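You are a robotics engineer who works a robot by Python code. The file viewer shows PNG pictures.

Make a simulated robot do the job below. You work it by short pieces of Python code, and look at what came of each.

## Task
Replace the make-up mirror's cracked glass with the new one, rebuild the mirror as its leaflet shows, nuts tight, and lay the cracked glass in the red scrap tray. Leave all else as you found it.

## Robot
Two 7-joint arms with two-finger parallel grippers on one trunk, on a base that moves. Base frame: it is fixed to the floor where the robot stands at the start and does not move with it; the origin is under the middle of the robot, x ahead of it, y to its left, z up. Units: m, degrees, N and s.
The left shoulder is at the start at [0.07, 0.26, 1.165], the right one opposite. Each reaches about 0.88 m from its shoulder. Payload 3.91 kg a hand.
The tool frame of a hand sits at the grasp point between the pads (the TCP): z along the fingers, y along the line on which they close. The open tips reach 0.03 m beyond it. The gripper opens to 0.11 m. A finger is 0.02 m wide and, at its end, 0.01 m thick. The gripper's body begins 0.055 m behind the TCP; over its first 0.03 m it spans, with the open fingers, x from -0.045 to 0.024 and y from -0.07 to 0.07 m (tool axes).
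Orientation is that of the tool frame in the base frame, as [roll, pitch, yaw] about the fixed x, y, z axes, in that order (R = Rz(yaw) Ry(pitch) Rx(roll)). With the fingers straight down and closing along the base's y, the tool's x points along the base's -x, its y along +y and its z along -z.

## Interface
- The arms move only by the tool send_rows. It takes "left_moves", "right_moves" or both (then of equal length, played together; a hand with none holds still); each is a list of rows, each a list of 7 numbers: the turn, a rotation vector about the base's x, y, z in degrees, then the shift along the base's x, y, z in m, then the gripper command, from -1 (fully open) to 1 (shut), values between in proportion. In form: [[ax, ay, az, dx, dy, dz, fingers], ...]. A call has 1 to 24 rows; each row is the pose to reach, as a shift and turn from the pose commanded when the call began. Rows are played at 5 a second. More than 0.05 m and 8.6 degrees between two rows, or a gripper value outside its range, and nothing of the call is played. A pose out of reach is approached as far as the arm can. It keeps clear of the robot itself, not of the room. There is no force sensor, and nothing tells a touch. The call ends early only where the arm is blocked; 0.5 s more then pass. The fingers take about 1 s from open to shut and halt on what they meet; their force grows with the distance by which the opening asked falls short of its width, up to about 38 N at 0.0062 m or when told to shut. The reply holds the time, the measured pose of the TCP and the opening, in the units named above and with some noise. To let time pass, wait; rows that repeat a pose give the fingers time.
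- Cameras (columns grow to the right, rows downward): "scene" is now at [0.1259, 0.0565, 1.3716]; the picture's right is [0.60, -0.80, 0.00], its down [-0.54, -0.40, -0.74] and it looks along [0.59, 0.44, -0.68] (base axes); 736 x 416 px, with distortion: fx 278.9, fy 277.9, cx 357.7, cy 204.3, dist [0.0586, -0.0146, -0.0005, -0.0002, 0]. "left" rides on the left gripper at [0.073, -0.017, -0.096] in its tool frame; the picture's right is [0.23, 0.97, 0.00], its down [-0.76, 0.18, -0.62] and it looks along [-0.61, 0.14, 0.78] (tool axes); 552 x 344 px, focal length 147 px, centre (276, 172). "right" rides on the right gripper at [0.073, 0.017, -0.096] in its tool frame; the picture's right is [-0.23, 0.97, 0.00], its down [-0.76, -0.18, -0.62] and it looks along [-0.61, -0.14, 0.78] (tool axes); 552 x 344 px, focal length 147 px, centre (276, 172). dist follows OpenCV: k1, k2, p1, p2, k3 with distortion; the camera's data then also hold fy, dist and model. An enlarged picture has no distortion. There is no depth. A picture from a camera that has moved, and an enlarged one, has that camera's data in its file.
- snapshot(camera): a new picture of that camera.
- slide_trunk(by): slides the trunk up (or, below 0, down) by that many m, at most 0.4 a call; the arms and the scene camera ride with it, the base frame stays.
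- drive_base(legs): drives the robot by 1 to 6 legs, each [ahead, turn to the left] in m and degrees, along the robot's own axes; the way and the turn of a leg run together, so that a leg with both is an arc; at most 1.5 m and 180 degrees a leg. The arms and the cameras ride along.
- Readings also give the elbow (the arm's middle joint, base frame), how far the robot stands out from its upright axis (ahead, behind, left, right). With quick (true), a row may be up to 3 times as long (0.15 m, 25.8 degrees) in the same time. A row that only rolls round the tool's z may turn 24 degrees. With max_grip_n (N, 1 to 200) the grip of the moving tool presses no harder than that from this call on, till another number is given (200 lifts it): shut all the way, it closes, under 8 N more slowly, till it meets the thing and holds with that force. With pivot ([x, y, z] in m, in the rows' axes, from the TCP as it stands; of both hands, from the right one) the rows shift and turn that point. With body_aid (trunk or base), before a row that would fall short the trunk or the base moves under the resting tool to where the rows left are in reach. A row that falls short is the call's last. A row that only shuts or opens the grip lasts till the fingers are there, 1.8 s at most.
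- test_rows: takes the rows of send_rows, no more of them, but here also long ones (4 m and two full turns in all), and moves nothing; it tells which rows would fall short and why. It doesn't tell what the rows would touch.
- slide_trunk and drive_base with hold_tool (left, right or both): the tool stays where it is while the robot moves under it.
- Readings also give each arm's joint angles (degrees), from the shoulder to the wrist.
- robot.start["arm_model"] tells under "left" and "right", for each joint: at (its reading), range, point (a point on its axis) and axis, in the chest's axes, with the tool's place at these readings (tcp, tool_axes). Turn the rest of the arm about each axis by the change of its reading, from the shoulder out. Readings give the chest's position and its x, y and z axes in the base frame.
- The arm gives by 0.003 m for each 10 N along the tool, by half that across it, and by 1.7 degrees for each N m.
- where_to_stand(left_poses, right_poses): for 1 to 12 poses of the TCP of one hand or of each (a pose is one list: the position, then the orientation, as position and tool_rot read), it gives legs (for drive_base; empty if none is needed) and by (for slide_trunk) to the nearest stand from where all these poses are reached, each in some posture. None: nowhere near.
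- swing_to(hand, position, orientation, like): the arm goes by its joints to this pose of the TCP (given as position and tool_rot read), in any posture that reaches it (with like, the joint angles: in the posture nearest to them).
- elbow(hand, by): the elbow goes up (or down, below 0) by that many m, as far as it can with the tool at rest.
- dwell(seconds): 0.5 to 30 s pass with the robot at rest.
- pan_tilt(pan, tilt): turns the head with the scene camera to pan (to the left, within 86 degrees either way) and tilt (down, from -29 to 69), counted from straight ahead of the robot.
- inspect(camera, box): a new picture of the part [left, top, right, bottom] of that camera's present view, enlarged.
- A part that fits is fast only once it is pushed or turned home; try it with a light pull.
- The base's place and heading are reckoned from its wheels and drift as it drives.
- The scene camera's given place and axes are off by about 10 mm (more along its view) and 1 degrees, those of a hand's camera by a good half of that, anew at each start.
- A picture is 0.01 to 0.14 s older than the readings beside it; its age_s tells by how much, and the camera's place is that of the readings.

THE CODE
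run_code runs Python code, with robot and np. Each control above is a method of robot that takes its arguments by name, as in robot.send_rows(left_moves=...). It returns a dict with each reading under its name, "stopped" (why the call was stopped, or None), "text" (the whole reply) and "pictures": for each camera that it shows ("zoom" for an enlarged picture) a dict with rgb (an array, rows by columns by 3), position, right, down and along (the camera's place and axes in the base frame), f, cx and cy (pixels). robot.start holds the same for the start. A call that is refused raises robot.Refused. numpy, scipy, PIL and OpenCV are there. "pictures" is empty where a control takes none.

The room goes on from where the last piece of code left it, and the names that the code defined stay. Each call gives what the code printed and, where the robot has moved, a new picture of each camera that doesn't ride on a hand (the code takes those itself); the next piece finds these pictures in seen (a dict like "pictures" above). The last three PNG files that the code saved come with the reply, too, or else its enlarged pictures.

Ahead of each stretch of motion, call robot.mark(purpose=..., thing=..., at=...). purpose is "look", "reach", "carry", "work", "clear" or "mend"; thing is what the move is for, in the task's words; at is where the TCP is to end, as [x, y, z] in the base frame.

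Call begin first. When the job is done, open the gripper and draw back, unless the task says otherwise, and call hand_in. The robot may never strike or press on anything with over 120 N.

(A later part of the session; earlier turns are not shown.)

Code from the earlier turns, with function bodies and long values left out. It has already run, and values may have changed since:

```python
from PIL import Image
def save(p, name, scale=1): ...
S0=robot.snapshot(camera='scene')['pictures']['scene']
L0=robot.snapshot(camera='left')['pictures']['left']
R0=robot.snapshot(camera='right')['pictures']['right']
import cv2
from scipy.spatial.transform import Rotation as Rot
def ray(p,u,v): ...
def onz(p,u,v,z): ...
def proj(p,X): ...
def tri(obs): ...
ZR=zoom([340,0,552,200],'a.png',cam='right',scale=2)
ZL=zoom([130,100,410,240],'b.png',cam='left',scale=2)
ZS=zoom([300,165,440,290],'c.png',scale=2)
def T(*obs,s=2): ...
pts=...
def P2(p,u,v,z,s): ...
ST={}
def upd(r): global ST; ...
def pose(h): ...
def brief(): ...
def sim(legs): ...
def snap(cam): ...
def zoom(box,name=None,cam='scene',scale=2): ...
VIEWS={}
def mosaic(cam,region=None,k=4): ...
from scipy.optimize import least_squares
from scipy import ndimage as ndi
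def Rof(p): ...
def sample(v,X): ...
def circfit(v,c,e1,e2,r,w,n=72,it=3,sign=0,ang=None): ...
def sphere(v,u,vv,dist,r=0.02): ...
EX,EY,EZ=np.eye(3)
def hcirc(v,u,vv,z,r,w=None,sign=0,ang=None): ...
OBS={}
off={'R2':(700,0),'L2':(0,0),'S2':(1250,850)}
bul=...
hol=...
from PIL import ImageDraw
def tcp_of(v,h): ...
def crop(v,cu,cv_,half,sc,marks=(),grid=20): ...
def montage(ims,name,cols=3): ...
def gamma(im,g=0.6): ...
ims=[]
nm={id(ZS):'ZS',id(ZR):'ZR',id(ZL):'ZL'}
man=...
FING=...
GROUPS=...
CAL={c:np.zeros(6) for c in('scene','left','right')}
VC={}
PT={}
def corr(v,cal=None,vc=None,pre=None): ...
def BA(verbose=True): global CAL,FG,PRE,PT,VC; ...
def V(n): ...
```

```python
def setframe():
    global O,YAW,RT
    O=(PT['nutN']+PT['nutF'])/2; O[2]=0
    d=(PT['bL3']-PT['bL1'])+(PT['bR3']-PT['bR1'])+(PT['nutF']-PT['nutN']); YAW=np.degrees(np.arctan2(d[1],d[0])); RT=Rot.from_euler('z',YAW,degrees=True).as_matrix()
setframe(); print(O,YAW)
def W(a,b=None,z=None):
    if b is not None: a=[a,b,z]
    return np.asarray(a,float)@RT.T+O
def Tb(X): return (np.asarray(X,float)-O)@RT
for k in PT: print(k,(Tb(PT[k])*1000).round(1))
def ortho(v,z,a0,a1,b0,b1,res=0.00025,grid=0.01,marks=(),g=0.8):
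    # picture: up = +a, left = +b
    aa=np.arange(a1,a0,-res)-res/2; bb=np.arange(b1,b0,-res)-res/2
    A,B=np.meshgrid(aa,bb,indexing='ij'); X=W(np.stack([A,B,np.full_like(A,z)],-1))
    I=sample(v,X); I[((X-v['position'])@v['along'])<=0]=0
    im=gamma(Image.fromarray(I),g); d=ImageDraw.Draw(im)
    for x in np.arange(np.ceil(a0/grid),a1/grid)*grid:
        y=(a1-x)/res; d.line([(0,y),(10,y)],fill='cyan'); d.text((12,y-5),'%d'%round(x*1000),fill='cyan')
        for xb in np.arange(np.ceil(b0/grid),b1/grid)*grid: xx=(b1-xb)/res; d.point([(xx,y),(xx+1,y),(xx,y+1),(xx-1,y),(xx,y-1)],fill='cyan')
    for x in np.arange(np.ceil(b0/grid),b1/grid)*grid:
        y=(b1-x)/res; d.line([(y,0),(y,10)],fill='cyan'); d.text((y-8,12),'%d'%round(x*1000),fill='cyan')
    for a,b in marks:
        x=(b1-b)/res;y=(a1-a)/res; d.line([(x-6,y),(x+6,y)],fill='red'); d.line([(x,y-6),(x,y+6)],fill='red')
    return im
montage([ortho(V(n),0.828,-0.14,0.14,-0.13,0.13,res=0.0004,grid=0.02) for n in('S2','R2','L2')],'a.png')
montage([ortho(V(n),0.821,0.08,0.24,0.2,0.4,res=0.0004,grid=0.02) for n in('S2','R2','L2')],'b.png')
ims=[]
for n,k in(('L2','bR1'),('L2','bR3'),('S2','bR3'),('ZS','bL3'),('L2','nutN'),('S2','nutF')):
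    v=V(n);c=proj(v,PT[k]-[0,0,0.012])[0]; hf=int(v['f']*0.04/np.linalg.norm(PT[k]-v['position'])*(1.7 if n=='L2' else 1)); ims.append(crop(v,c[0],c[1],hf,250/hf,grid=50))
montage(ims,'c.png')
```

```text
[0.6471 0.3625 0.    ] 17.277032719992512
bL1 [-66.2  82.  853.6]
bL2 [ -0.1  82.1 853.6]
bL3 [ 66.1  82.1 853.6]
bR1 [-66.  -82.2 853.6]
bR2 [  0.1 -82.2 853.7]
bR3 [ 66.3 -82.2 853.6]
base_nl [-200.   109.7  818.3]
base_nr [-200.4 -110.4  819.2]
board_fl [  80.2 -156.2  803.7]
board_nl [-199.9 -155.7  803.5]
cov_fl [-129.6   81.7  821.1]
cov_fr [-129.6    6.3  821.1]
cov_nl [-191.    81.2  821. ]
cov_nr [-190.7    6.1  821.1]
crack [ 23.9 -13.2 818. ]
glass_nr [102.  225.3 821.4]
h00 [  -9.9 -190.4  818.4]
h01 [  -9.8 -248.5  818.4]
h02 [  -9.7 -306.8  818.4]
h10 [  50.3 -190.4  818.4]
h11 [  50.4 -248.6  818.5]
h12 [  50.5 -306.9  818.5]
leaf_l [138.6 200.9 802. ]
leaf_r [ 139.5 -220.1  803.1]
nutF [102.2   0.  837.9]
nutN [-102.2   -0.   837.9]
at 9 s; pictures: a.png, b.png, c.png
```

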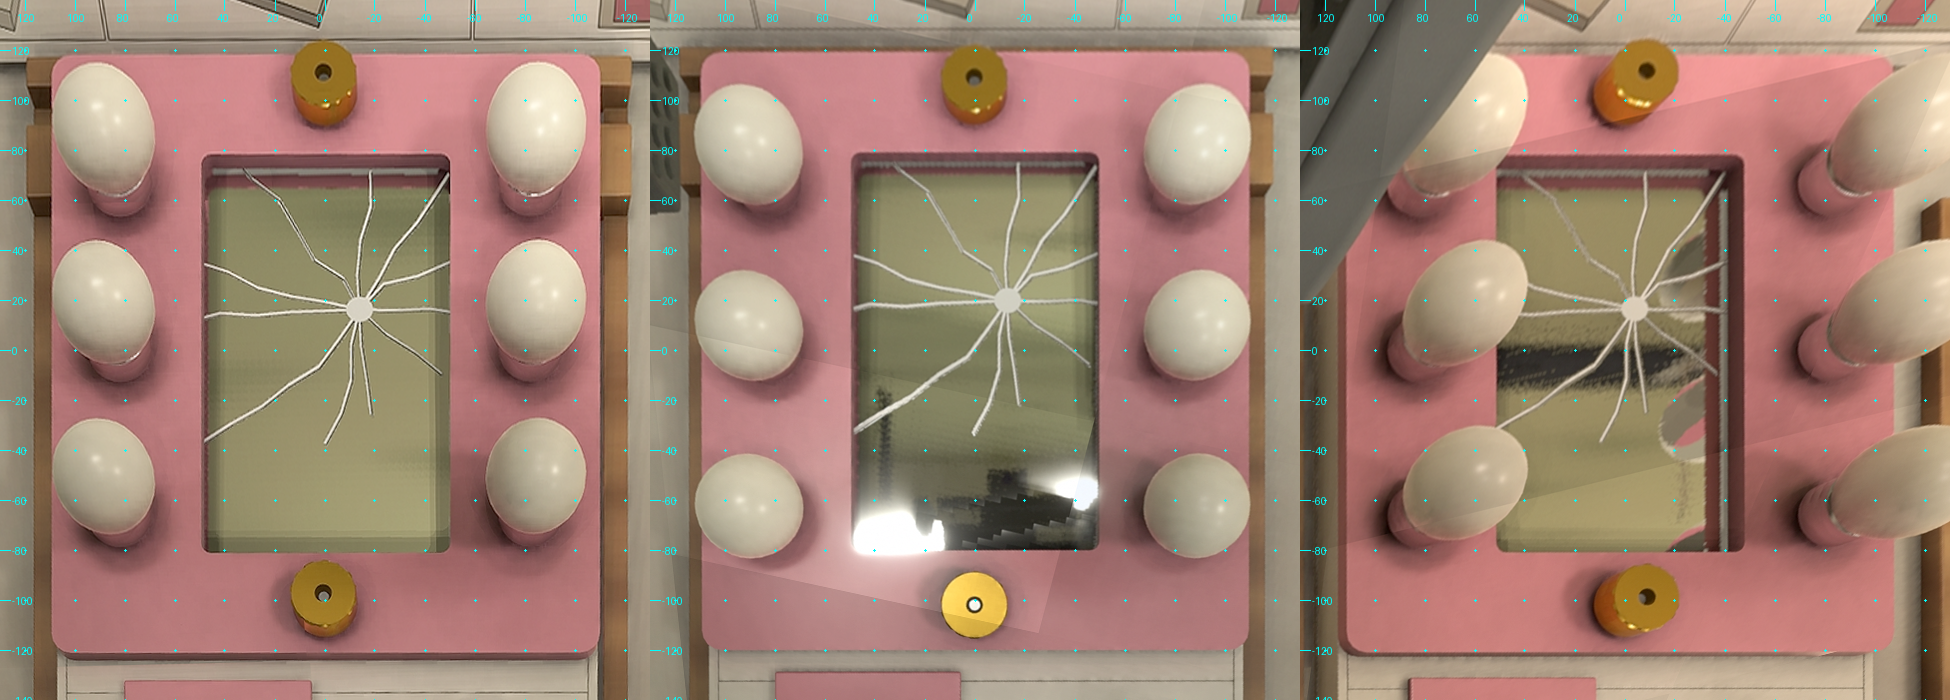

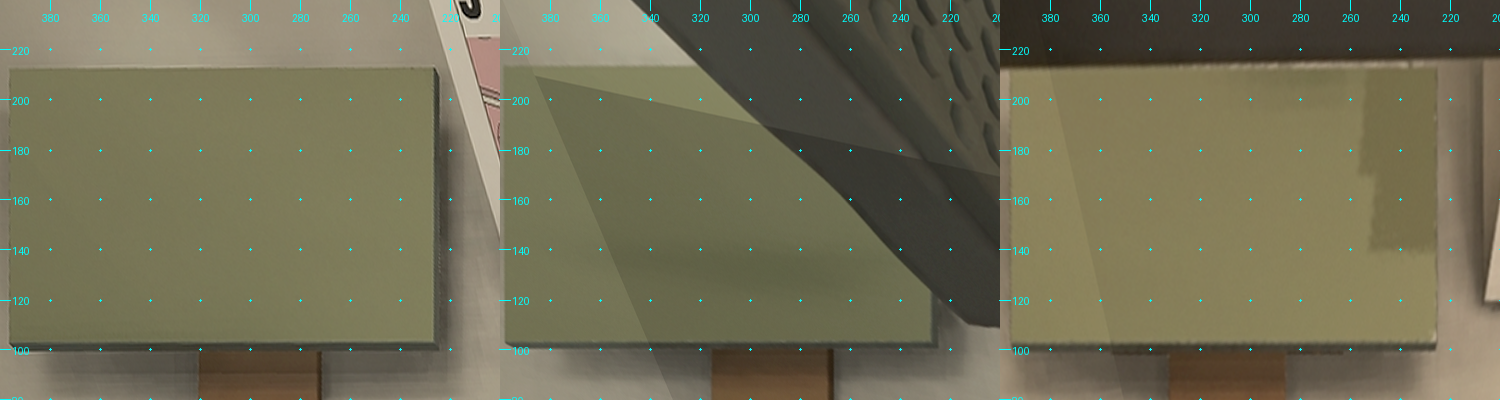

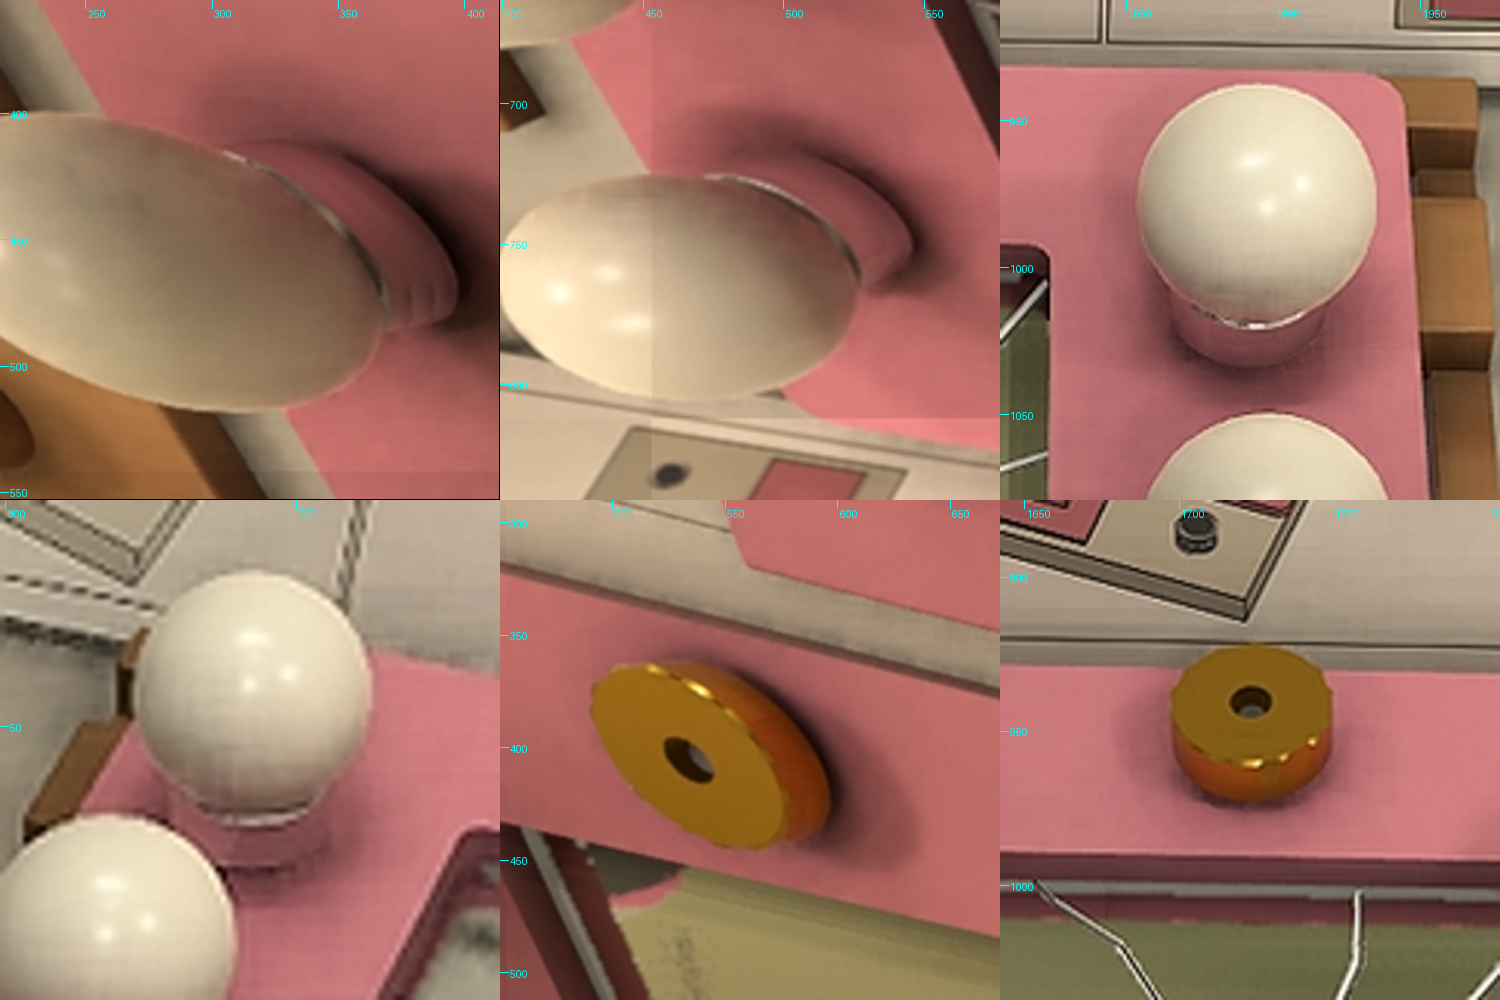

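```python
VIEWS['S2b']=mosaic('scene',[230,0,550,210],k=5)
v=corr(VIEWS['S2b'],CAL,VC['S2'])
Image.fromarray(v['rgb'][0:1050,1200:2700]).save('a.png')
Image.fromarray(V('L2')['rgb'][850:1720,0:1300]).save('b.png')
Image.fromarray(V('S2')['rgb'][700:1700,300:1400]).save('c.png')
```

```text
at 9 s; pictures: a.png, b.png, c.png
```

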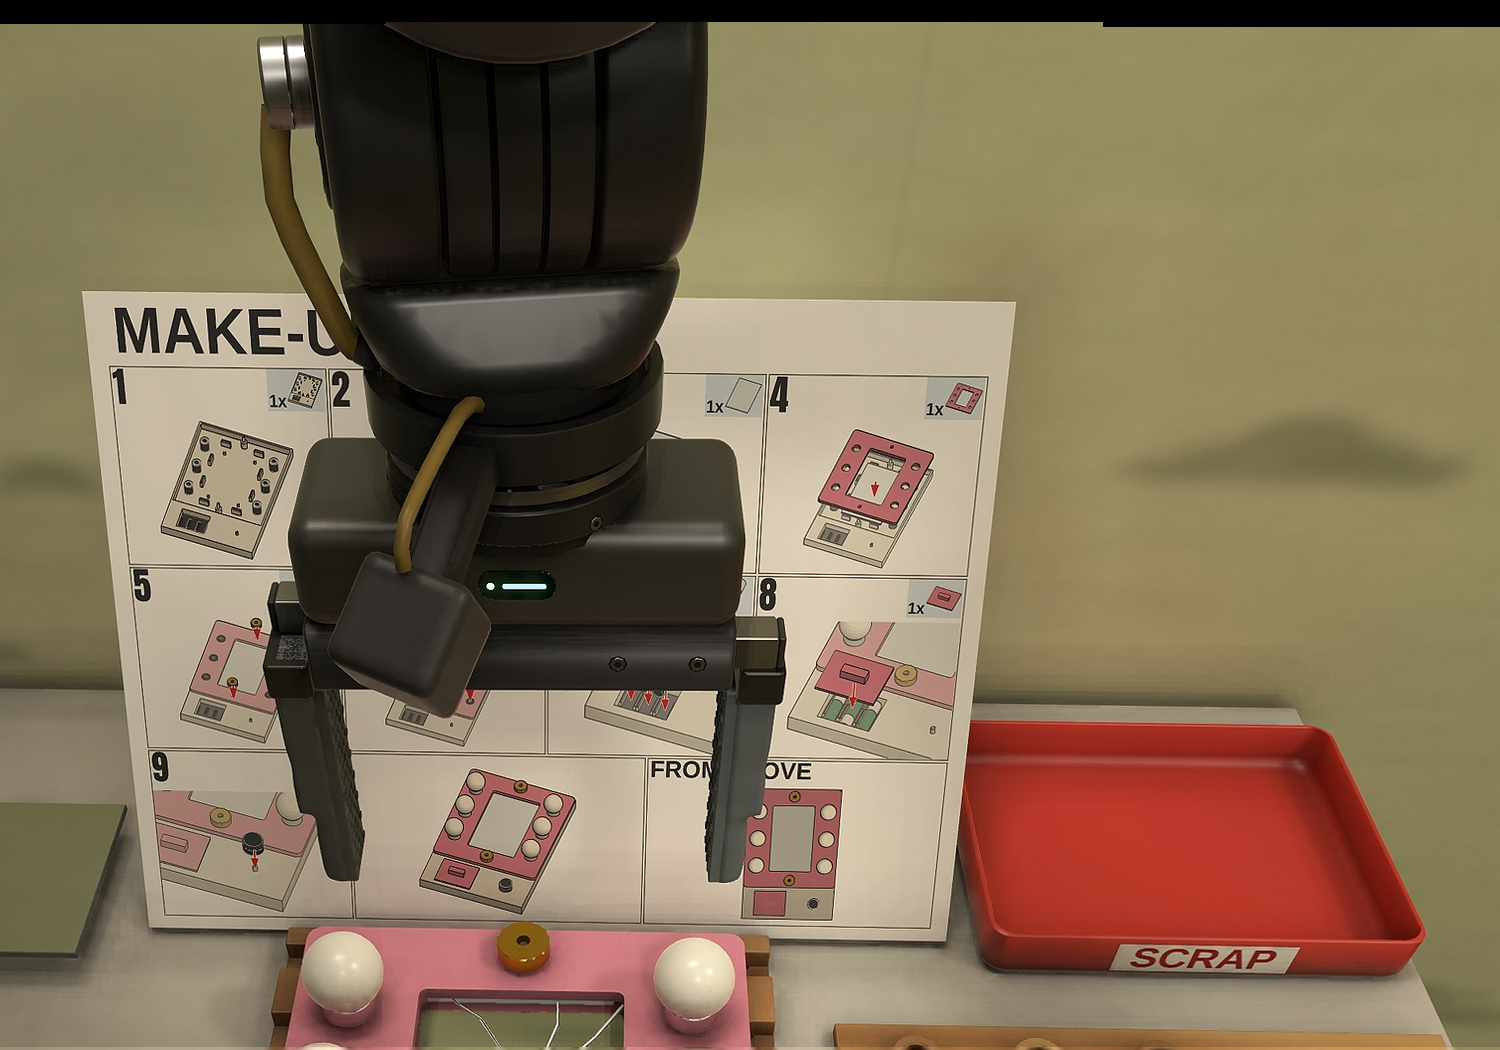

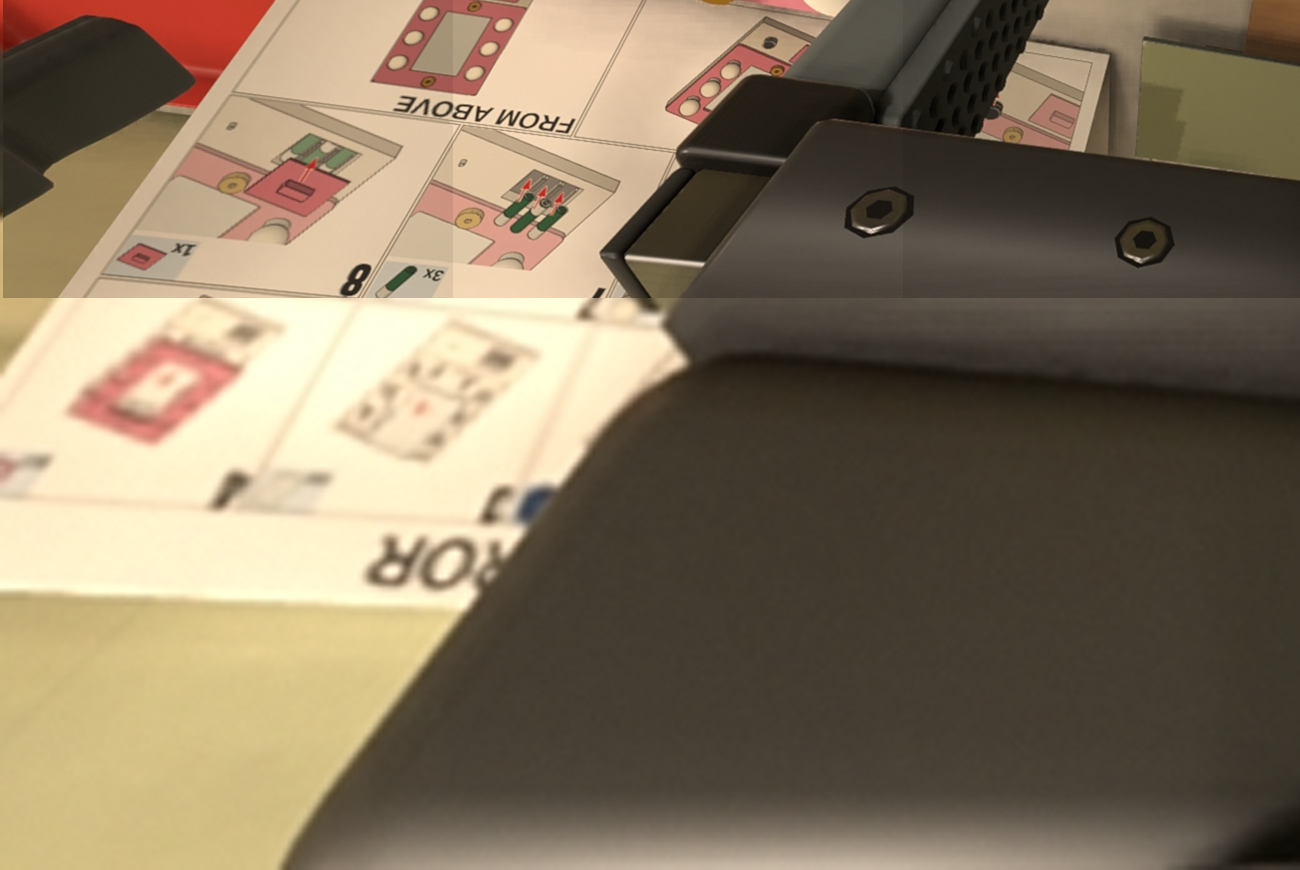

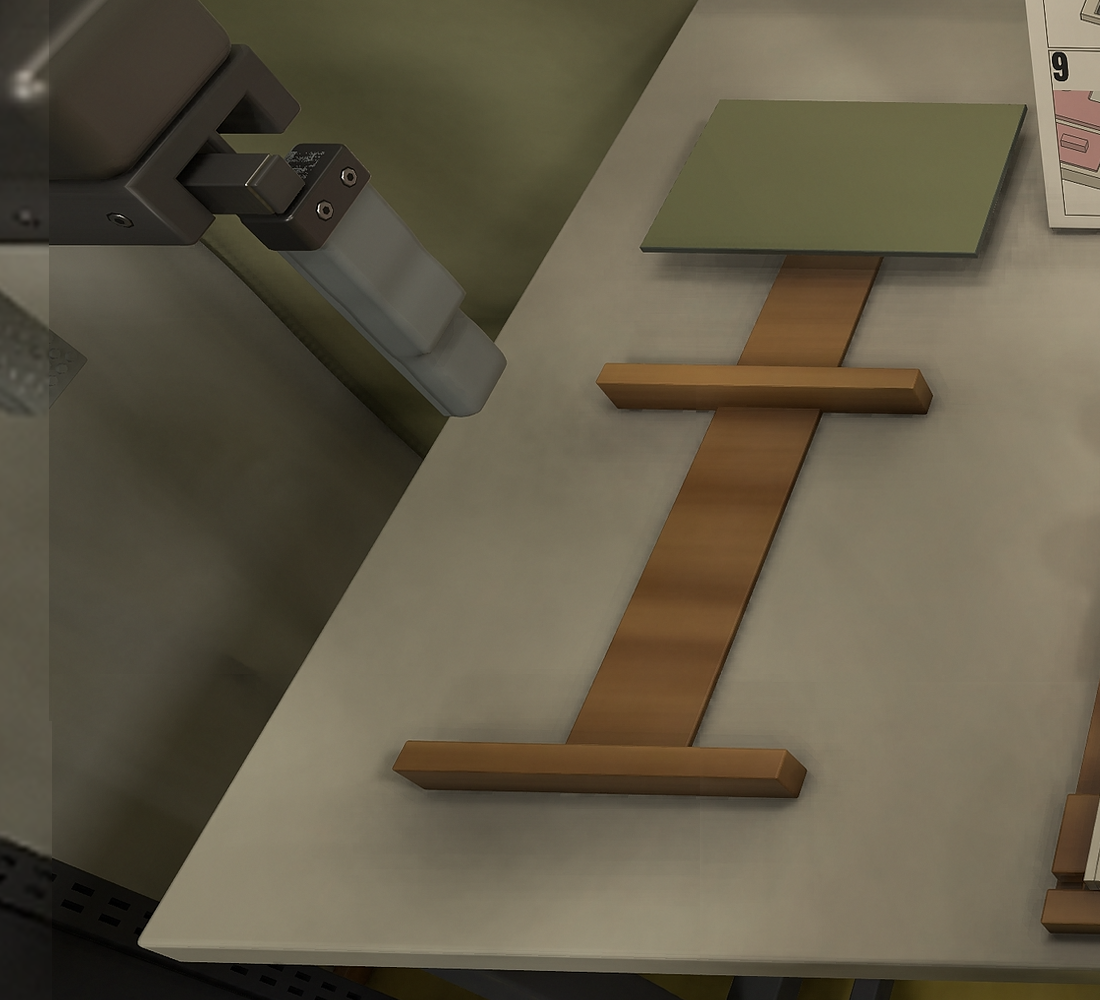

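```python
vb=corr(VIEWS['S2b'],CAL,VC['S2'])
def TT(*obs):
    X,e=tri(list(obs)); return (Tb(X)*1000).round(1),np.round(np.array(e)*1000,1)
s0=corr(VIEWS['S0'],CAL,None,PRE)
print('leaf TL',TT((vb,1200+83,291),(s0,701/2,157/2)))
print('leaf TR',TT((vb,1200+1016,302),(s0,982/2,188/2)))
print('table NL',TT((V('S2'),300+138,700+944),(V('L2'),891*2,183*2)))
print('rackN nr top',TT((V('S2'),300+779,700+779),(V('L2'),1203,386)))
print('rackN fr top',TT((V('S2'),300+786,700+749),(V('L2'),1201,416)))
print('rackN fl top',TT((V('S2'),300+407,700+741),(V('L2'),1548,513)))
print('rackF fr top',TT((V('S2'),300+919,700+369),(V('L2'),1170,794),(V('R2'),700+1313,532)))
print('rackF fl top',TT((V('S2'),300+606,700+364),(V('L2'),1430,842)))
for z in(0.825,0.83,0.835):
    print(z,[(Tb(onz(vb,1200+u,w,z))*1000).round(0) for u,w in[(985,940),(1422,940),(1325,727),(965,722)]])
print('tray bottom front',(Tb(onz(vb,1200+1200,972,0.80))*1000).round(0))
print('scrap label top', TT((V('S2'),1250+1067,850+94),(V('L2'),116,717)))
# gripper outline in tool frame (assume x of the camera-side face)
p,R,w=tcp_of(VIEWS['S2b'],'right')
def ontool(v,u,vv,x):
    o,d=ray(v,u,vv); o=R.T@(o-p); d=R.T@d; return (1000*(o+d*(x-o[0])/d[0])).round(0)
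for nme,u,vv,x in[('body L',290,540,0.02),('body R',745,540,0.02),('body Rlow',740,622,0.02),('rail R',735,690,0.02),('carriage R',785,700,0.01),('step',760,815,0.008),('cam low',445,717,0.075),('cam L',330,655,0.085),('cam R',490,630,0.075),('flange L',365,380,0),('flange R',662,380,0),('wrist L',312,150,0),('wrist R',708,150,0)]:
    print(nme,ontool(vb,1200+u,vv,x))
AM=robot.start['arm_model']
def fk(h,q,allp=False):
    m=AM[h]; Rr=np.eye(3); t=np.zeros(3); P=[]
    for i in range(7):
        a=np.array(m['axis'][i]);a/=np.linalg.norm(a); c=np.array(m['point'][i]); P.append(Rr@c+t)
        Ri=Rot.from_rotvec(a*np.radians(q[i]-m['at'][i])).as_matrix()
        t=t+Rr@(c-Ri@c); Rr=Rr@Ri
    C=np.array(ST['chest axes']).T; c0=np.array(ST['chest position'])
    p=C@(Rr@np.array(m['tcp'])+t)+c0; R=C@Rr@np.array(m['tool_axes']).T
    return (p,R,[C@x+c0 for x in P]) if allp else (p,R)
def ik(h,p,R,q0,wq=0.002):
    rg=np.array(AM[h]['range']); q0=np.clip(np.array(q0,float),rg[:,0]+0.5,rg[:,1]-0.5)
    def f(q):
        pp,RR=fk(h,q); return np.concatenate([(pp-p)*1000,np.degrees(Rot.from_matrix(RR@R.T).as_rotvec())*3,wq*(q-q0)])
    s=least_squares(f,q0,bounds=(rg[:,0],rg[:,1])); return s.x,np.linalg.norm(s.fun[:6])
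def RD(yaw=0,lean=None):
    # fingers down; yaw 0 = closing along table b, camera toward robot; yaw ccw from above
    R=Rot.from_euler('xyz',[180,0,180+YAW+yaw],degrees=True)
    if lean is not None: R=Rot.from_rotvec(RT@np.radians(lean))*R
    return R
for h in('left','right'): print(fk(h,ST[h+'_joint angles'])[0],ST[h+'_position'])
for h in('right','left'):
  for k in['bR1','bR3','bL1','bL3','nutN','nutF','h00','h12']:
    out=[]
    for yaw in(0,-90):
        q,e=ik(h,PT[k]*[1,1,0]+[0,0,0.868],RD(yaw).as_matrix(),ST[h+'_joint angles']); out.append((q.round(0),round(e,1)))
    print(h,k,*out)
```

```text
leaf TL (array([ 286.1,  199.5, 1063.9]), array([0.6, 0.6]))
leaf TR (array([ 289.6, -219.2, 1063.5]), array([0.6, 0.6]))
table NL (array([-225.7,  461.2,  798.7]), array([0.8, 0.8]))
rackN nr top (array([-164.8,  235. ,  817.5]), array([0., 0.]))
rackN fr top (array([-154.2,  235.4,  819.6]), array([0.5, 0.5]))
rackN fl top (array([-154.4,  383.4,  820.2]), array([0.1, 0.1]))
rackF fr top (array([ 31.1, 235.8, 818.8]), array([0.6, 0.7, 0.5]))
rackF fl top (array([ 31.6, 385.7, 816.5]), array([0.8, 0.8]))
0.825 [array([ 120., -232.,  825.]), array([ 126., -453.,  825.]), array([ 292., -456.,  825.]), array([ 291., -247.,  825.])]
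0.83 [array([ 115., -230.,  830.]), array([ 121., -449.,  830.]), array([ 286., -452.,  830.]), array([ 285., -245.,  830.])]
0.835 [array([ 111., -228.,  835.]), array([ 116., -445.,  835.]), array([ 280., -448.,  835.]), array([ 279., -243.,  835.])]
tray bottom front [ 123. -350.  800.]
scrap label top (array([ 127.7, -305.8,  805.4]), array([6.8, 6.8]))
body L [ 20.  55. -97.]
body R [ 20. -55. -98.]
body Rlow [ 20. -56. -74.]
rail R [ 20. -56. -53.]
carriage R [ 10. -72. -42.]
step [  8. -69.   3.]
cam low [ 75.  15. -88.]
cam L [  85.   36. -112.]
cam R [  75.    4. -111.]
flange L [   0.   36. -126.]
flange R [   0.  -34. -127.]
wrist L [   0.   41. -175.]
wrist R [   0.  -41. -175.]
[0.4279 0.6169 1.06  ] [0.4266, 0.6173, 1.0588]
[0.6195 0.335  1.0608] [0.6171, 0.335, 1.0604]
right bR1 (array([  99.,    5., -110.,  112.,  -69.,    2., -163.]), np.float64(0.0)) (array([  95.,    6., -104.,  111.,  -75.,    0.,  -74.]), np.float64(0.0))
right bR3 (array([ 113.,   -8., -145.,   86.,  -32.,   27., -172.]), np.float64(0.0)) (array([  94.,    3., -104.,   77.,  -77.,    7., -105.]), np.float64(0.0))
right bL1 (array([ 100.,  -20., -110.,   83.,  -68.,   12., -166.]), np.float64(0.0)) (array([  93.,  -18., -101.,   80.,  -79.,    5.,  -80.]), np.float64(0.0))
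right bL3 (array([ 105.,  -23., -135.,   62.,  -43.,   33., -172.]), np.float64(16.3)) (array([  93.,  -23., -110.,   45.,  -74.,   16., -109.]), np.float64(9.2))
right nutN (array([  99.,   -8., -108.,  106.,  -70.,    4., -156.]), np.float64(0.0)) (array([  94.,   -7., -102.,  105.,  -77.,    1.,  -67.]), np.float64(0.0))
right nutF (array([ 108.,  -20., -147.,   64.,  -33.,   39., -172.]), np.float64(2.2)) (array([  93.,  -15., -110.,   45.,  -77.,   16., -117.]), np.float64(0.0))
right h00 (array([ 119.,    6., -147.,  113.,  -32.,   10., -172.]), np.float64(1.4)) (array([  97.,   22., -107.,  109.,  -74.,    1.,  -92.]), np.float64(0.0))
right h12 (array([ 117.,   17., -147.,  110.,  -44.,    4., -172.]), np.float64(54.3)) (array([  97.,   35., -110.,   98.,  -74.,    4., -116.]), np.float64(0.0))
left bR1 (array([-66., 147.,  51., 131., -23.,  -4., 172.]), np.float64(190.4)) (array([-66., 147.,  53., 131., -25.,  -3.,  90.]), np.float64(189.2))
left bR3 (array([-66., 147.,  52., 119., -23.,   0., 172.]), np.float64(211.9)) (array([-66., 147.,  52., 119., -23.,   0.,  82.]), np.float64(211.9))
left bL1 (array([-66., 147.,  48., 128., -36.,  -2., 172.]), np.float64(82.1)) (array([-66., 147.,  49., 129., -38.,  -2.,  87.]), np.float64(80.9))
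left bL3 (array([-66., 147.,  48., 113., -33.,   4., 166.]), np.float64(108.2)) (array([-66., 147.,  48., 113., -33.,   4.,  76.]), np.float64(108.1))
left nutN (array([-66., 147.,  48., 134., -27.,  -5., 172.]), np.float64(132.7)) (array([-66., 147.,  51., 135., -31.,  -4.,  92.]), np.float64(130.5))
left nutF (array([-66., 147.,  50., 113., -26.,   2., 167.]), np.float64(168.3)) (array([-66., 147.,  50., 113., -27.,   2.,  77.]), np.float64(168.3))
left h00 (array([-66., 147.,  55., 127., -18.,  -3., 172.]), np.float64(277.0)) (array([-66., 147.,  56., 127., -20.,  -2.,  89.]), np.float64(276.3))
left h12 (array([-66., 147.,  58., 124., -15.,  -2., 172.]), np.float64(379.5)) (array([-66., 147.,  59., 124., -16.,  -2.,  88.]), np.float64(379.1))
at 9 s; pictures: none, as the robot has not moved
```

```python
ST0=dict(ST)
def with_stand(turn,fwd,dz):
    global ST
    C=np.array(ST0['chest axes']).T; c0=np.array(ST0['chest position'])
    Rh=Rot.from_euler('z',turn/2,degrees=True).as_matrix(); Rz=Rot.from_euler('z',turn,degrees=True).as_matrix()
    ST=dict(ST0); ST['chest axes']=(Rz@C).T.tolist(); ST['chest position']=(c0+Rh@C[:,0]*fwd+[0,0,dz]).tolist()
def ikm(h,p,R,q0):
    rg=np.array(AM[h]['range']);
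    def f(q):
        pp,RR=fk(h,q); m=np.minimum(q-rg[:,0],rg[:,1]-q)[:6]
        return np.concatenate([(pp-p)*1000,np.degrees(Rot.from_matrix(RR@R.T).as_rotvec())*3,0.02*np.maximum(0,20-m),0.0005*(q-q0)])
    lo=rg[:,0].copy();hi=rg[:,1].copy();lo[6]=-720;hi[6]=720
    s=least_squares(f,q0,bounds=(lo,hi),max_nfev=60); q=s.x
    return q,np.linalg.norm(s.fun[:6]),np.minimum(q-rg[:,0],rg[:,1]-q)[:6].min()
qR=np.array([95,5,-115,90,-65,5,-100.])
# find a natural left posture
best=[]
for q3 in(-110,110):
  for q5 in(-65,65):
    q,e,m=ikm('left',W(0,0.08,0.86),RD(0).as_matrix(),np.array([95,5,q3,90,q5,0,0.])); print(q.round(),round(e,1),round(m)); best.append((e,q))
qL=min(best,key=lambda x:x[0])[1]
tg=[('right','bL3',(0.066,0.082,0.868)),('right','bL3up',(0.066,0.082,0.93)),('right','nutF',(0.102,0,0.86)),('right','h02',(-0.01,-0.307,0.86)),('right','tray',(0.2,-0.34,0.835)),('right','bR1',(-0.066,-0.082,0.87)),
('left','centre',(0,0,0.84)),('left','new',(0.158,0.311,0.84)),('left','rack',(-0.06,0.39,0.84))]
for s_ in[(0,0,0),(0,0,-0.05),(6,0,0),(6,0.04,0),(10,0.04,0),(8,0.04,-0.04)]:
    with_stand(*s_); print(s_,[(n,)+tuple(round(float(x)) for x in ikm(h,W(*P),RD(-45).as_matrix(),qR if h=='right' else qL)[1:]) for h,n,P in tg])
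ST=ST0
```

```text
[ 101.   14. -117.  104.  -64.    5.  177.] 0.0 20
[  76.   -4. -147.   15.   84.  115.  -85.] 118.8 0
[ 70. -23. 147.   2. -84. 115. 118.] 115.5 0
[111. -23. 147.  94.  62.  18. 207.] 72.6 0
(0, 0, 0) [('bL3', 9, 0), ('bL3up', 8, 0), ('nutF', 0, 7), ('h02', 0, 21), ('tray', 0, 18), ('bR1', 0, 20), ('centre', 0, 23), ('new', 0, 20), ('rack', 0, 19)]
(0, 0, -0.05) [('bL3', 8, 0), ('bL3up', 8, 0), ('nutF', 0, 8), ('h02', 0, 20), ('tray', 0, 17), ('bR1', 0, 20), ('centre', 0, 21), ('new', 0, 18), ('rack', 0, 15)]
(6, 0, 0) [('bL3', 0, 7), ('bL3up', 0, 7), ('nutF', 0, 18), ('h02', 0, 20), ('tray', 0, 20), ('bR1', 0, 20), ('centre', 0, 18), ('new', 0, 18), ('rack', 0, 20)]
(6, 0.04, 0) [('bL3', 0, 10), ('bL3up', 0, 10), ('nutF', 0, 21), ('h02', 0, 16), ('tray', 0, 21), ('bR1', 0, 18), ('centre', 0, 18), ('new', 0, 20), ('rack', 0, 20)]
(10, 0.04, 0) [('bL3', 0, 15), ('bL3up', 0, 16), ('nutF', 0, 21), ('h02', 0, 12), ('tray', 0, 20), ('bR1', 0, 14), ('centre', 0, 14), ('new', 0, 20), ('rack', 0, 20)]
(8, 0.04, -0.04) [('bL3', 0, 13), ('bL3up', 0, 13), ('nutF', 0, 20), ('h02', 0, 11), ('tray', 0, 20), ('bR1', 0, 14), ('centre', 0, 16), ('new', 0, 20), ('rack', 0, 19)]
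at 9 s; pictures: none, as the robot has not moved
```

```python
CMD={}; GRIP={'left':-1.0,'right':-1.0}
def sync(h): CMD[h]=pose(h)
def gw(w): return float(np.clip(1-2*w/0.11,-1,1))
def rows_for(h,poses):
    p0,R0=CMD[h]
    return [[*np.degrees((R*R0.inv()).as_rotvec()).tolist(),*(np.asarray(p)-p0).tolist(),float(g)] for p,R,g in poses]
def send(h,poses,**kw):
    r=None
    for i in range(0,len(poses),24):
        ch=poses[i:i+24]
        r=upd(robot.send_rows(**{h+'_moves':rows_for(h,ch)},**kw))
        if r.get('stopped'):
            print('STOPPED',r['stopped'],r['text'][:600]); sync(h); return r
        CMD[h]=(np.array(ch[-1][0],float),ch[-1][1]); GRIP[h]=ch[-1][2]
    return r
def test(h,poses):
    return robot.test_rows(**{h+'_moves':rows_for(h,poses[:24])})['text']
def path(h,wps,R1=None,g1=None,vmax=0.2,acc=0.45,v0=0.03,v1=0.02,rad=0.03,rspan=(0,1),gspan=(0,1),start=None,slow0=0,slow1=0):
    p0,R0=start[:2] if start else CMD[h]; g0=start[2] if start else GRIP[h]
    P=[np.array(p0,float)]+[np.array(w,float) for w in wps]; D=[P[0]]
    for i in range(1,len(P)-1):
        a,b,c=P[i-1:i+2]; la,lc=np.linalg.norm(b-a),np.linalg.norm(c-b)
        rr=rad[i-1] if hasattr(rad,'__len__') else rad
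        ra=min(rr,la*(0.9 if i==1 else 0.5)); rc=min(rr,lc*(0.9 if i==len(P)-2 else 0.5))
        s=b+(a-b)/la*ra; e=b+(c-b)/lc*rc
        D+=[(1-t)**2*s+2*t*(1-t)*b+t*t*e for t in np.linspace(0,1,15)]
    D.append(P[-1]); D=np.array(D); S=np.r_[0,np.cumsum(np.linalg.norm(np.diff(D,axis=0),axis=1))]; L=S[-1]
    R1=R0 if R1 is None else R1; g1=g0 if g1 is None else g1
    rv=(R1*R0.inv()).as_rotvec(); ang=np.degrees(np.linalg.norm(rv))
    s=np.linspace(0,L,600)
    v=np.minimum(vmax,np.minimum(np.sqrt(v0**2+2*acc*np.maximum(0,s-slow0)),np.sqrt(v1**2+2*acc*np.maximum(0,L-slow1-s))))
    fr=lambda x,sp:np.clip((x/L-sp[0])/(sp[1]-sp[0]),0,1)
    if ang>0.01:
        m=(s/L>=rspan[0]-0.03)&(s/L<=rspan[1]+0.03); v[m]=np.minimum(v[m],L*(rspan[1]-rspan[0])/ang*8.0/0.2)
    t=np.r_[0,np.cumsum(np.diff(s)/(0.5*(v[1:]+v[:-1])))]; n=max(1,int(np.ceil(t[-1]/0.2)))
    ss=np.interp(np.linspace(0,t[-1],n+1)[1:],t,s)
    return [(np.array([np.interp(x,S,D[:,k]) for k in range(3)]),Rot.from_rotvec(rv*fr(x,rspan))*R0,g0+(g1-g0)*fr(x,gspan)) for x in ss]
def rep(h):
    p,R=pose(h); e=(p-CMD[h][0])@RT*1000; er=np.degrees((R*CMD[h][1].inv()).as_rotvec())@RT
    print(h,'T',(Tb(p)*1000).round(1),'err',e.round(1),'rot err',er.round(2),'w',ST[h+'_gripper_width'],'q',np.round(ST[h+'_joint angles']),'t',ST['time_s'])
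robot.mark(purpose='reach',thing='bulbs of the mirror',at=[0.62,0.385,1.06])
upd(robot.drive_base(legs=[[0.02,6.5]])); brief()
VIEWS['S3']=mosaic('scene',[200,130,660,380],k=5)
VIEWS['R3']=mosaic('right',[60,0,420,190],k=5)
VIEWS['L3']=mosaic('left',[0,0,330,230],k=5)
for n in('S3','R3','L3'): print(n,VIEWS[n]['position'])
```

```text
left [0.3934, 0.6487, 1.0594] [-179.8, -0.2, -155.0] w 0.1103 q [-22.4, 136.5, 31.0, 137.2, -56.5, 27.2, 167.5]
right [0.617, 0.3914, 1.0602] [-179.9, 0.0, -155.0] w 0.1099 q [119.7, -1.8, -98.5, 95.2, -77.6, 28.7, -172.0]
t 10.8 stopped None chest [0.2108, 0.1815, 1.1652] base [0.2147, 0.1797, 25.2]
S3 [0.3324 0.2387 1.3567]
R3 [0.5429 0.3771 1.1565]
L3 [0.3356 0.6053 1.1537]
at 11 s; pictures: scene, 139_zoom.png, 140_zoom.png, 141_zoom.png
```

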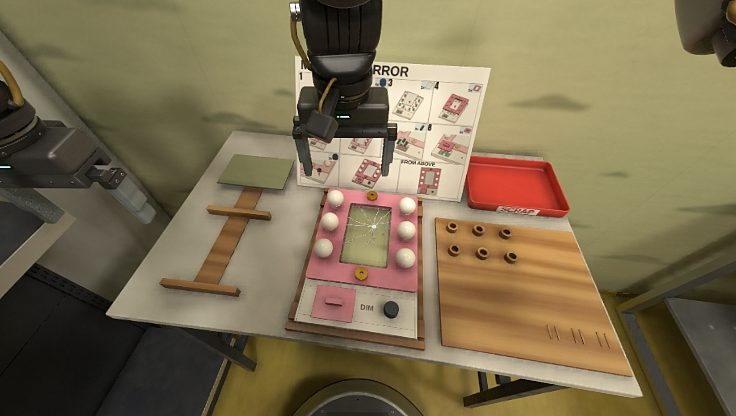

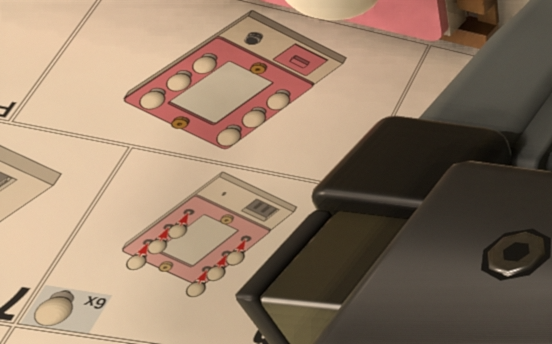

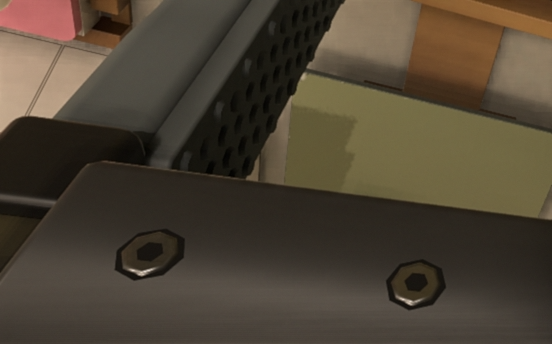

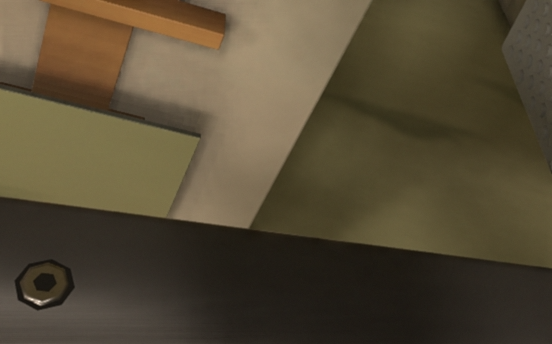

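```python
for n,v in VIEWS.items(): v['ep']=0 if v.get('pre') else (2 if n.endswith('3') else 1)
EP=2; PRES={0:np.array(PRE),1:np.zeros(3)}
def corr(v,cal=None,vc=None,pres=None):
    c=(cal or CAL)[v['cam']]; R=Rof(v); p=np.array(v['position'])+R@c[:3]; R=R@Rot.from_rotvec(c[3:]).as_matrix()
    if vc is not None: p=p+vc[:3]; R=Rot.from_rotvec(vc[3:]).as_matrix()@R
    if pres is not None and v.get('ep',EP)!=EP:
        pre=pres[v['ep']]; Q=Rot.from_rotvec([0,0,pre[2]]).as_matrix(); p=Q@p+[pre[0],pre[1],0]; R=Q@R
    return dict(v,position=p,right=R[:,0],down=R[:,1],along=R[:,2])
def V(n): return corr(VIEWS[n],CAL,VC.get(n),PRES)
def BA(verbose=False,show=()):
    global CAL,VC,PT,FG,PRES
    names=sorted({k for n,k in OBS}); names=[k for k in names if sum(1 for n,kk in OBS if kk==k)>=2]
    vs=sorted({n for n,k in OBS}|{f[0] for f in FING}); eps=sorted(PRES); nb=21+3*len(eps)
    X0=np.array([tri([(V(n),*OBS[n,kk][:2]) for n,kk in OBS if kk==k])[0] for k in names])
    idx={k:i for i,k in enumerate(names)}
    ob={n:([idx[k] for nn,k in OBS if nn==n and k in idx],np.array([OBS[nn,k] for nn,k in OBS if nn==n and k in idx])) for n in vs}
    TC={(n,h):tcp_of(VIEWS[n],h) for n,h,*_ in FING}
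    def un(x):
        cal={c:x[6*i:6*i+6] for i,c in enumerate(('scene','left','right'))}
        return cal,{e:x[21+3*i:24+3*i] for i,e in enumerate(eps)},x[18:21],{n:x[nb+6*i:nb+6+6*i] for i,n in enumerate(vs)},x[nb+6*len(vs):].reshape(-1,3)
    def res(x,det=False):
        cal,pre,fg,vc,X=un(x); r=[];D={}
        for n in vs:
            I,o=ob[n]
            if len(I):
                e=proj(corr(VIEWS[n],cal,vc[n],pre),X[I])-o[:,:2]; r.append((e/o[:,2:]).ravel()); D[n]=[(names[i],ee.round(1).tolist()) for i,ee in zip(I,e)] if det else 0
            r.append(vc[n]/np.array([0.0004]*3+[0.0012]*3))
        cc={n:corr(VIEWS[n],cal) for n,h in TC}
        for n,h,sx,sy,u,w in FING:
            p,R,wd=TC[n,h]
            e=proj(cc[n],p+R@[sx*(0.01+fg[0]),sy*(wd/2+fg[1]),0.03+fg[2]])[0]-[u,w]; r.append(e/(1.5 if VIEWS[n]['cam']==h else 2.0)); D.setdefault('F'+n,[]).append(e.round(1).tolist())
        r.append(fg/[0.001,0.0007,0.001])
        for e in eps: r.append(pre[e]/[0.01,0.01,0.02])
        r.append(cal['scene']/([0.008,0.008,0.015]+[0.015]*3))
        for c in('left','right'): r.append(cal[c]/([0.004,0.004,0.008]+[0.008]*3))
        for g in GROUPS:
            I=[idx[k] for k in g if k in idx]
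            if len(I)>1: r.append((X[I,2]-X[I,2].mean())/0.0002)
        return D if det else np.concatenate(r)
    x0=np.concatenate([CAL['scene'],CAL['left'],CAL['right'],FG]+[PRES[e] for e in eps]+[VC.get(n,np.zeros(6)) for n in vs]+[X0.ravel()])
    s=least_squares(res,x0,x_scale=0.001,loss='soft_l1',max_nfev=25,ftol=1e-5)
    CAL,PRES,FG,VC,X=un(s.x); PT=dict(zip(names,X))
    C=np.sqrt(np.diag(np.linalg.inv(s.jac.T@s.jac)))
    print('cost',round(s.cost,1),len(s.fun))
    for i,c in enumerate(('scene','left','right')): print(c,(CAL[c][:3]*1000).round(1),np.degrees(CAL[c][3:]).round(2),'sd',(C[6*i:6*i+3]*1000).round(1),np.degrees(C[6*i+3:6*i+6]).round(2))
    print('pre',PRES,'fg',FG)
    D=res(s.x,True)
    for n in show: print(n,D.get(n),D.get('F'+n),'vc',(VC[n][:3]*1000).round(1),np.degrees(VC[n][3:]).round(2))
    setframe(); print('O',O,'YAW',round(YAW,2),'z nut',PT['nutN'][2].round(4),'sd',(C[nb+6*len(vs)+3*idx['nutN']:][:3]*1000).round(1))
def auto(n,keys,shift=np.zeros(3),show=None):
    v=V(n); ims=[]
    for k in keys:
        X=PT[k]+shift; u,w=proj(v,X)[0]; H,Wd=v['rgb'].shape[:2]
        if not(20<u<Wd-20 and 20<w<H-20): print(k,'outside'); continue
        if k[0]=='b': uv,a,q=sphere(v,u,w,np.linalg.norm(X-v['position']),0.0193); a*=np.linalg.norm(X-v['position']); ok=q>0.55 and abs(a-0.0193)<0.0006
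        elif k[0]=='h': uv,a,q=hcirc(v,u,w,X[2],0.0069,sign=1); ok=q>0.45 and abs(a-0.0069)<0.0005
        elif k[0]=='n': uv,a,q=hcirc(v,u,w,X[2],0.0033,w=0.002,sign=1); ok=q>0.3 and abs(a-0.0033)<0.0004
        if ok: OBS[n,k]=(*uv,0.7)
        print(n,k,((onz(v,*uv,X[2])-X)@RT*1000).round(1)[:2],round(a,4),round(q,2),'' if ok else 'REJ')
BUL=['bL1','bL2','bL3','bR1','bR2','bR3'];HOL=['h00','h01','h02','h10','h11','h12'];NUT=['nutN','nutF']
for n in('S3','R3','L3'): auto(n,BUL+HOL+NUT)
```

```text
S3 bL1 [0.  0.7] 0.019 1.0 
S3 bL2 [-0.1  0.7] 0.019 0.85 
S3 bL3 [-0.1  0.8] 0.019 0.81 
S3 bR1 [0.  0.6] 0.019 1.0 
S3 bR2 [0.  0.8] 0.019 1.0 
S3 bR3 [-0.   0.8] 0.019 0.86 
S3 h00 [0.1 0.6] 0.0068 0.86 
S3 h01 [0.2 0.7] 0.0068 0.97 
S3 h02 [0.1 0.7] 0.0068 0.94 
S3 h10 [0.  0.6] 0.0068 0.94 
S3 h11 [0.1 0.7] 0.0068 0.97 
S3 h12 [0.1 0.8] 0.0068 0.9 
S3 nutN [-0.1  0.6] 0.0034 0.68 
S3 nutF [0.1 0.7] 0.0034 0.71 
R3 bL1 [-0.9  1.4] 0.0191 0.89 
R3 bL2 [-0.9  1.4] 0.0191 0.97 
R3 bL3 [-0.8  1.5] 0.0191 0.96 
R3 bR1 [-0.9  1.2] 0.0191 1.0 
R3 bR2 [-0.9  1.2] 0.0191 1.0 
R3 bR3 [-0.7  1.2] 0.0192 0.99 
R3 h00 [-0.8  1. ] 0.0067 0.75 
R3 h01 [-0.8  0.9] 0.0067 0.78 
R3 h02 [-0.7  0.7] 0.0067 0.79 
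R3 h10 [-0.7  1. ] 0.0067 0.79 
R3 h11 [-0.7  0.7] 0.0066 0.82 
R3 h12 [-0.6  0.7] 0.0066 0.65 
R3 nutN [-0.9  1.2] 0.0033 0.79 
R3 nutF [-0.6  1.2] 0.0033 0.54 
L3 bL1 [0.1 3. ] 0.019 0.9 
L3 bL2 [-0.1  3.1] 0.0191 0.69 
L3 bL3 [-0.2  3.1] 0.019 0.67 
L3 bR1 [-1.2 10.1] 0.0164 0.5 REJ
L3 bR2 [0.3 3.9] 0.019 0.83 
L3 bR3 [0.3 3.8] 0.0189 0.74 
h00 outside
h01 outside
h02 outside
h10 outside
h11 outside
h12 outside
L3 nutN [0.5 0.6] 0.0041 0.17 REJ
L3 nutF [-1.8  1. ] 0.0038 0.28 REJ
at 11 s; pictures: none, as the robot has not moved
```

```python
BA(show=['R3','L3','S3'])
sync('right');sync('left')
YB=-45
tgt=PT['bR1'].copy(); tgt[2]=0.925
robot.mark(purpose='reach',thing='near right bulb',at=[tgt[0],tgt[1],0.868])
ps=path('right',[tgt+[0,0,0.05],tgt],R1=RD(YB),g1=gw(0.06),rad=0.05,rspan=(0,0.85),gspan=(0,0.8),v1=0.04)
print(len(ps),test('right',ps))
send('right',ps); rep('right')
VIEWS['R4']=mosaic('right',[0,0,552,230],k=4); VIEWS['S4']=mosaic('scene',[300,130,560,300],k=5)
Image.fromarray(VIEWS['R4']['rgb'][:920]).resize((1656,690)).save('a.png')
Image.fromarray(VIEWS['S4']['rgb'][650:1500,1500:2800]).save('b.png')
```

```text
cost 36.3 407
scene [-2.4  6.4  6.7] [ 0.83  0.04 -0.19] sd [1.2 1.3 1.4] [0.13 0.13 0.09]
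left [ 0.7 -4.  -7.3] [-0.16  0.41  0.73] sd [0.3 0.8 1.3] [0.12 0.1  0.08]
right [-6.2 -3.1  7. ] [ 0.21 -0.11  0.27] sd [0.3 0.8 1.3] [0.15 0.1  0.08]
pre {0: array([-0.0005,  0.0013,  0.0024]), 1: array([-0.0004,  0.0005,  0.0009])} fg [-0.0005  0.0002 -0.0003]
R3 [('bL1', [-0.1, 0.1]), ('bL2', [-0.0, 0.0]), ('bL3', [-0.2, -0.1]), ('bR1', [-0.1, 0.2]), ('bR2', [0.0, 0.2]), ('bR3', [-0.0, 0.0]), ('h00', [-0.2, -0.0]), ('h01', [-0.0, 0.0]), ('h02', [0.0, -0.0]), ('h10', [0.0, -0.0]), ('h11', [0.2, -0.1]), ('h12', [0.2, -0.1]), ('nutN', [0.1, -0.0]), ('nutF', [0.1, -0.2])] None vc [ 0.3 -0.  -0.2] [ 0.02 -0.01  0.01]
L3 [('bL1', [-0.2, -0.1]), ('bL2', [-0.0, 0.2]), ('bL3', [0.1, 0.3]), ('bR2', [-0.2, -0.2]), ('bR3', [0.2, -0.2])] None vc [-0.1 -0.2  0.1] [-0.04  0.01 -0.07]
S3 [('bL1', [-0.1, 0.1]), ('bL2', [-0.0, 0.1]), ('bL3', [0.0, 0.0]), ('bR1', [-0.2, 0.0]), ('bR2', [0.0, 0.0]), ('bR3', [0.1, -0.1]), ('h00', [-0.1, 0.1]), ('h01', [-0.0, 0.0]), ('h02', [0.0, -0.0]), ('h10', [-0.1, -0.1]), ('h11', [0.1, -0.0]), ('h12', [0.2, -0.1]), ('nutN', [-0.1, -0.0]), ('nutF', [-0.1, 0.0])] None vc [-0.2  0.2  0. ] [0.05 0.02 0.05]
O [0.6461 0.3636 0.    ] YAW 17.31 z nut 0.8379 sd [0.8 0.5 1.5]
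9 every row is in reach
right T [-67.9 -84.4 924.7] err [-1.8 -2.3 -0.3] rot err [-0.07 -0.21 -0.01] w 0.0601 q [ 110.   12. -110.  126.  -67.    6. -105.] t 13.0
at 13 s; pictures: scene, a.png, b.png
```

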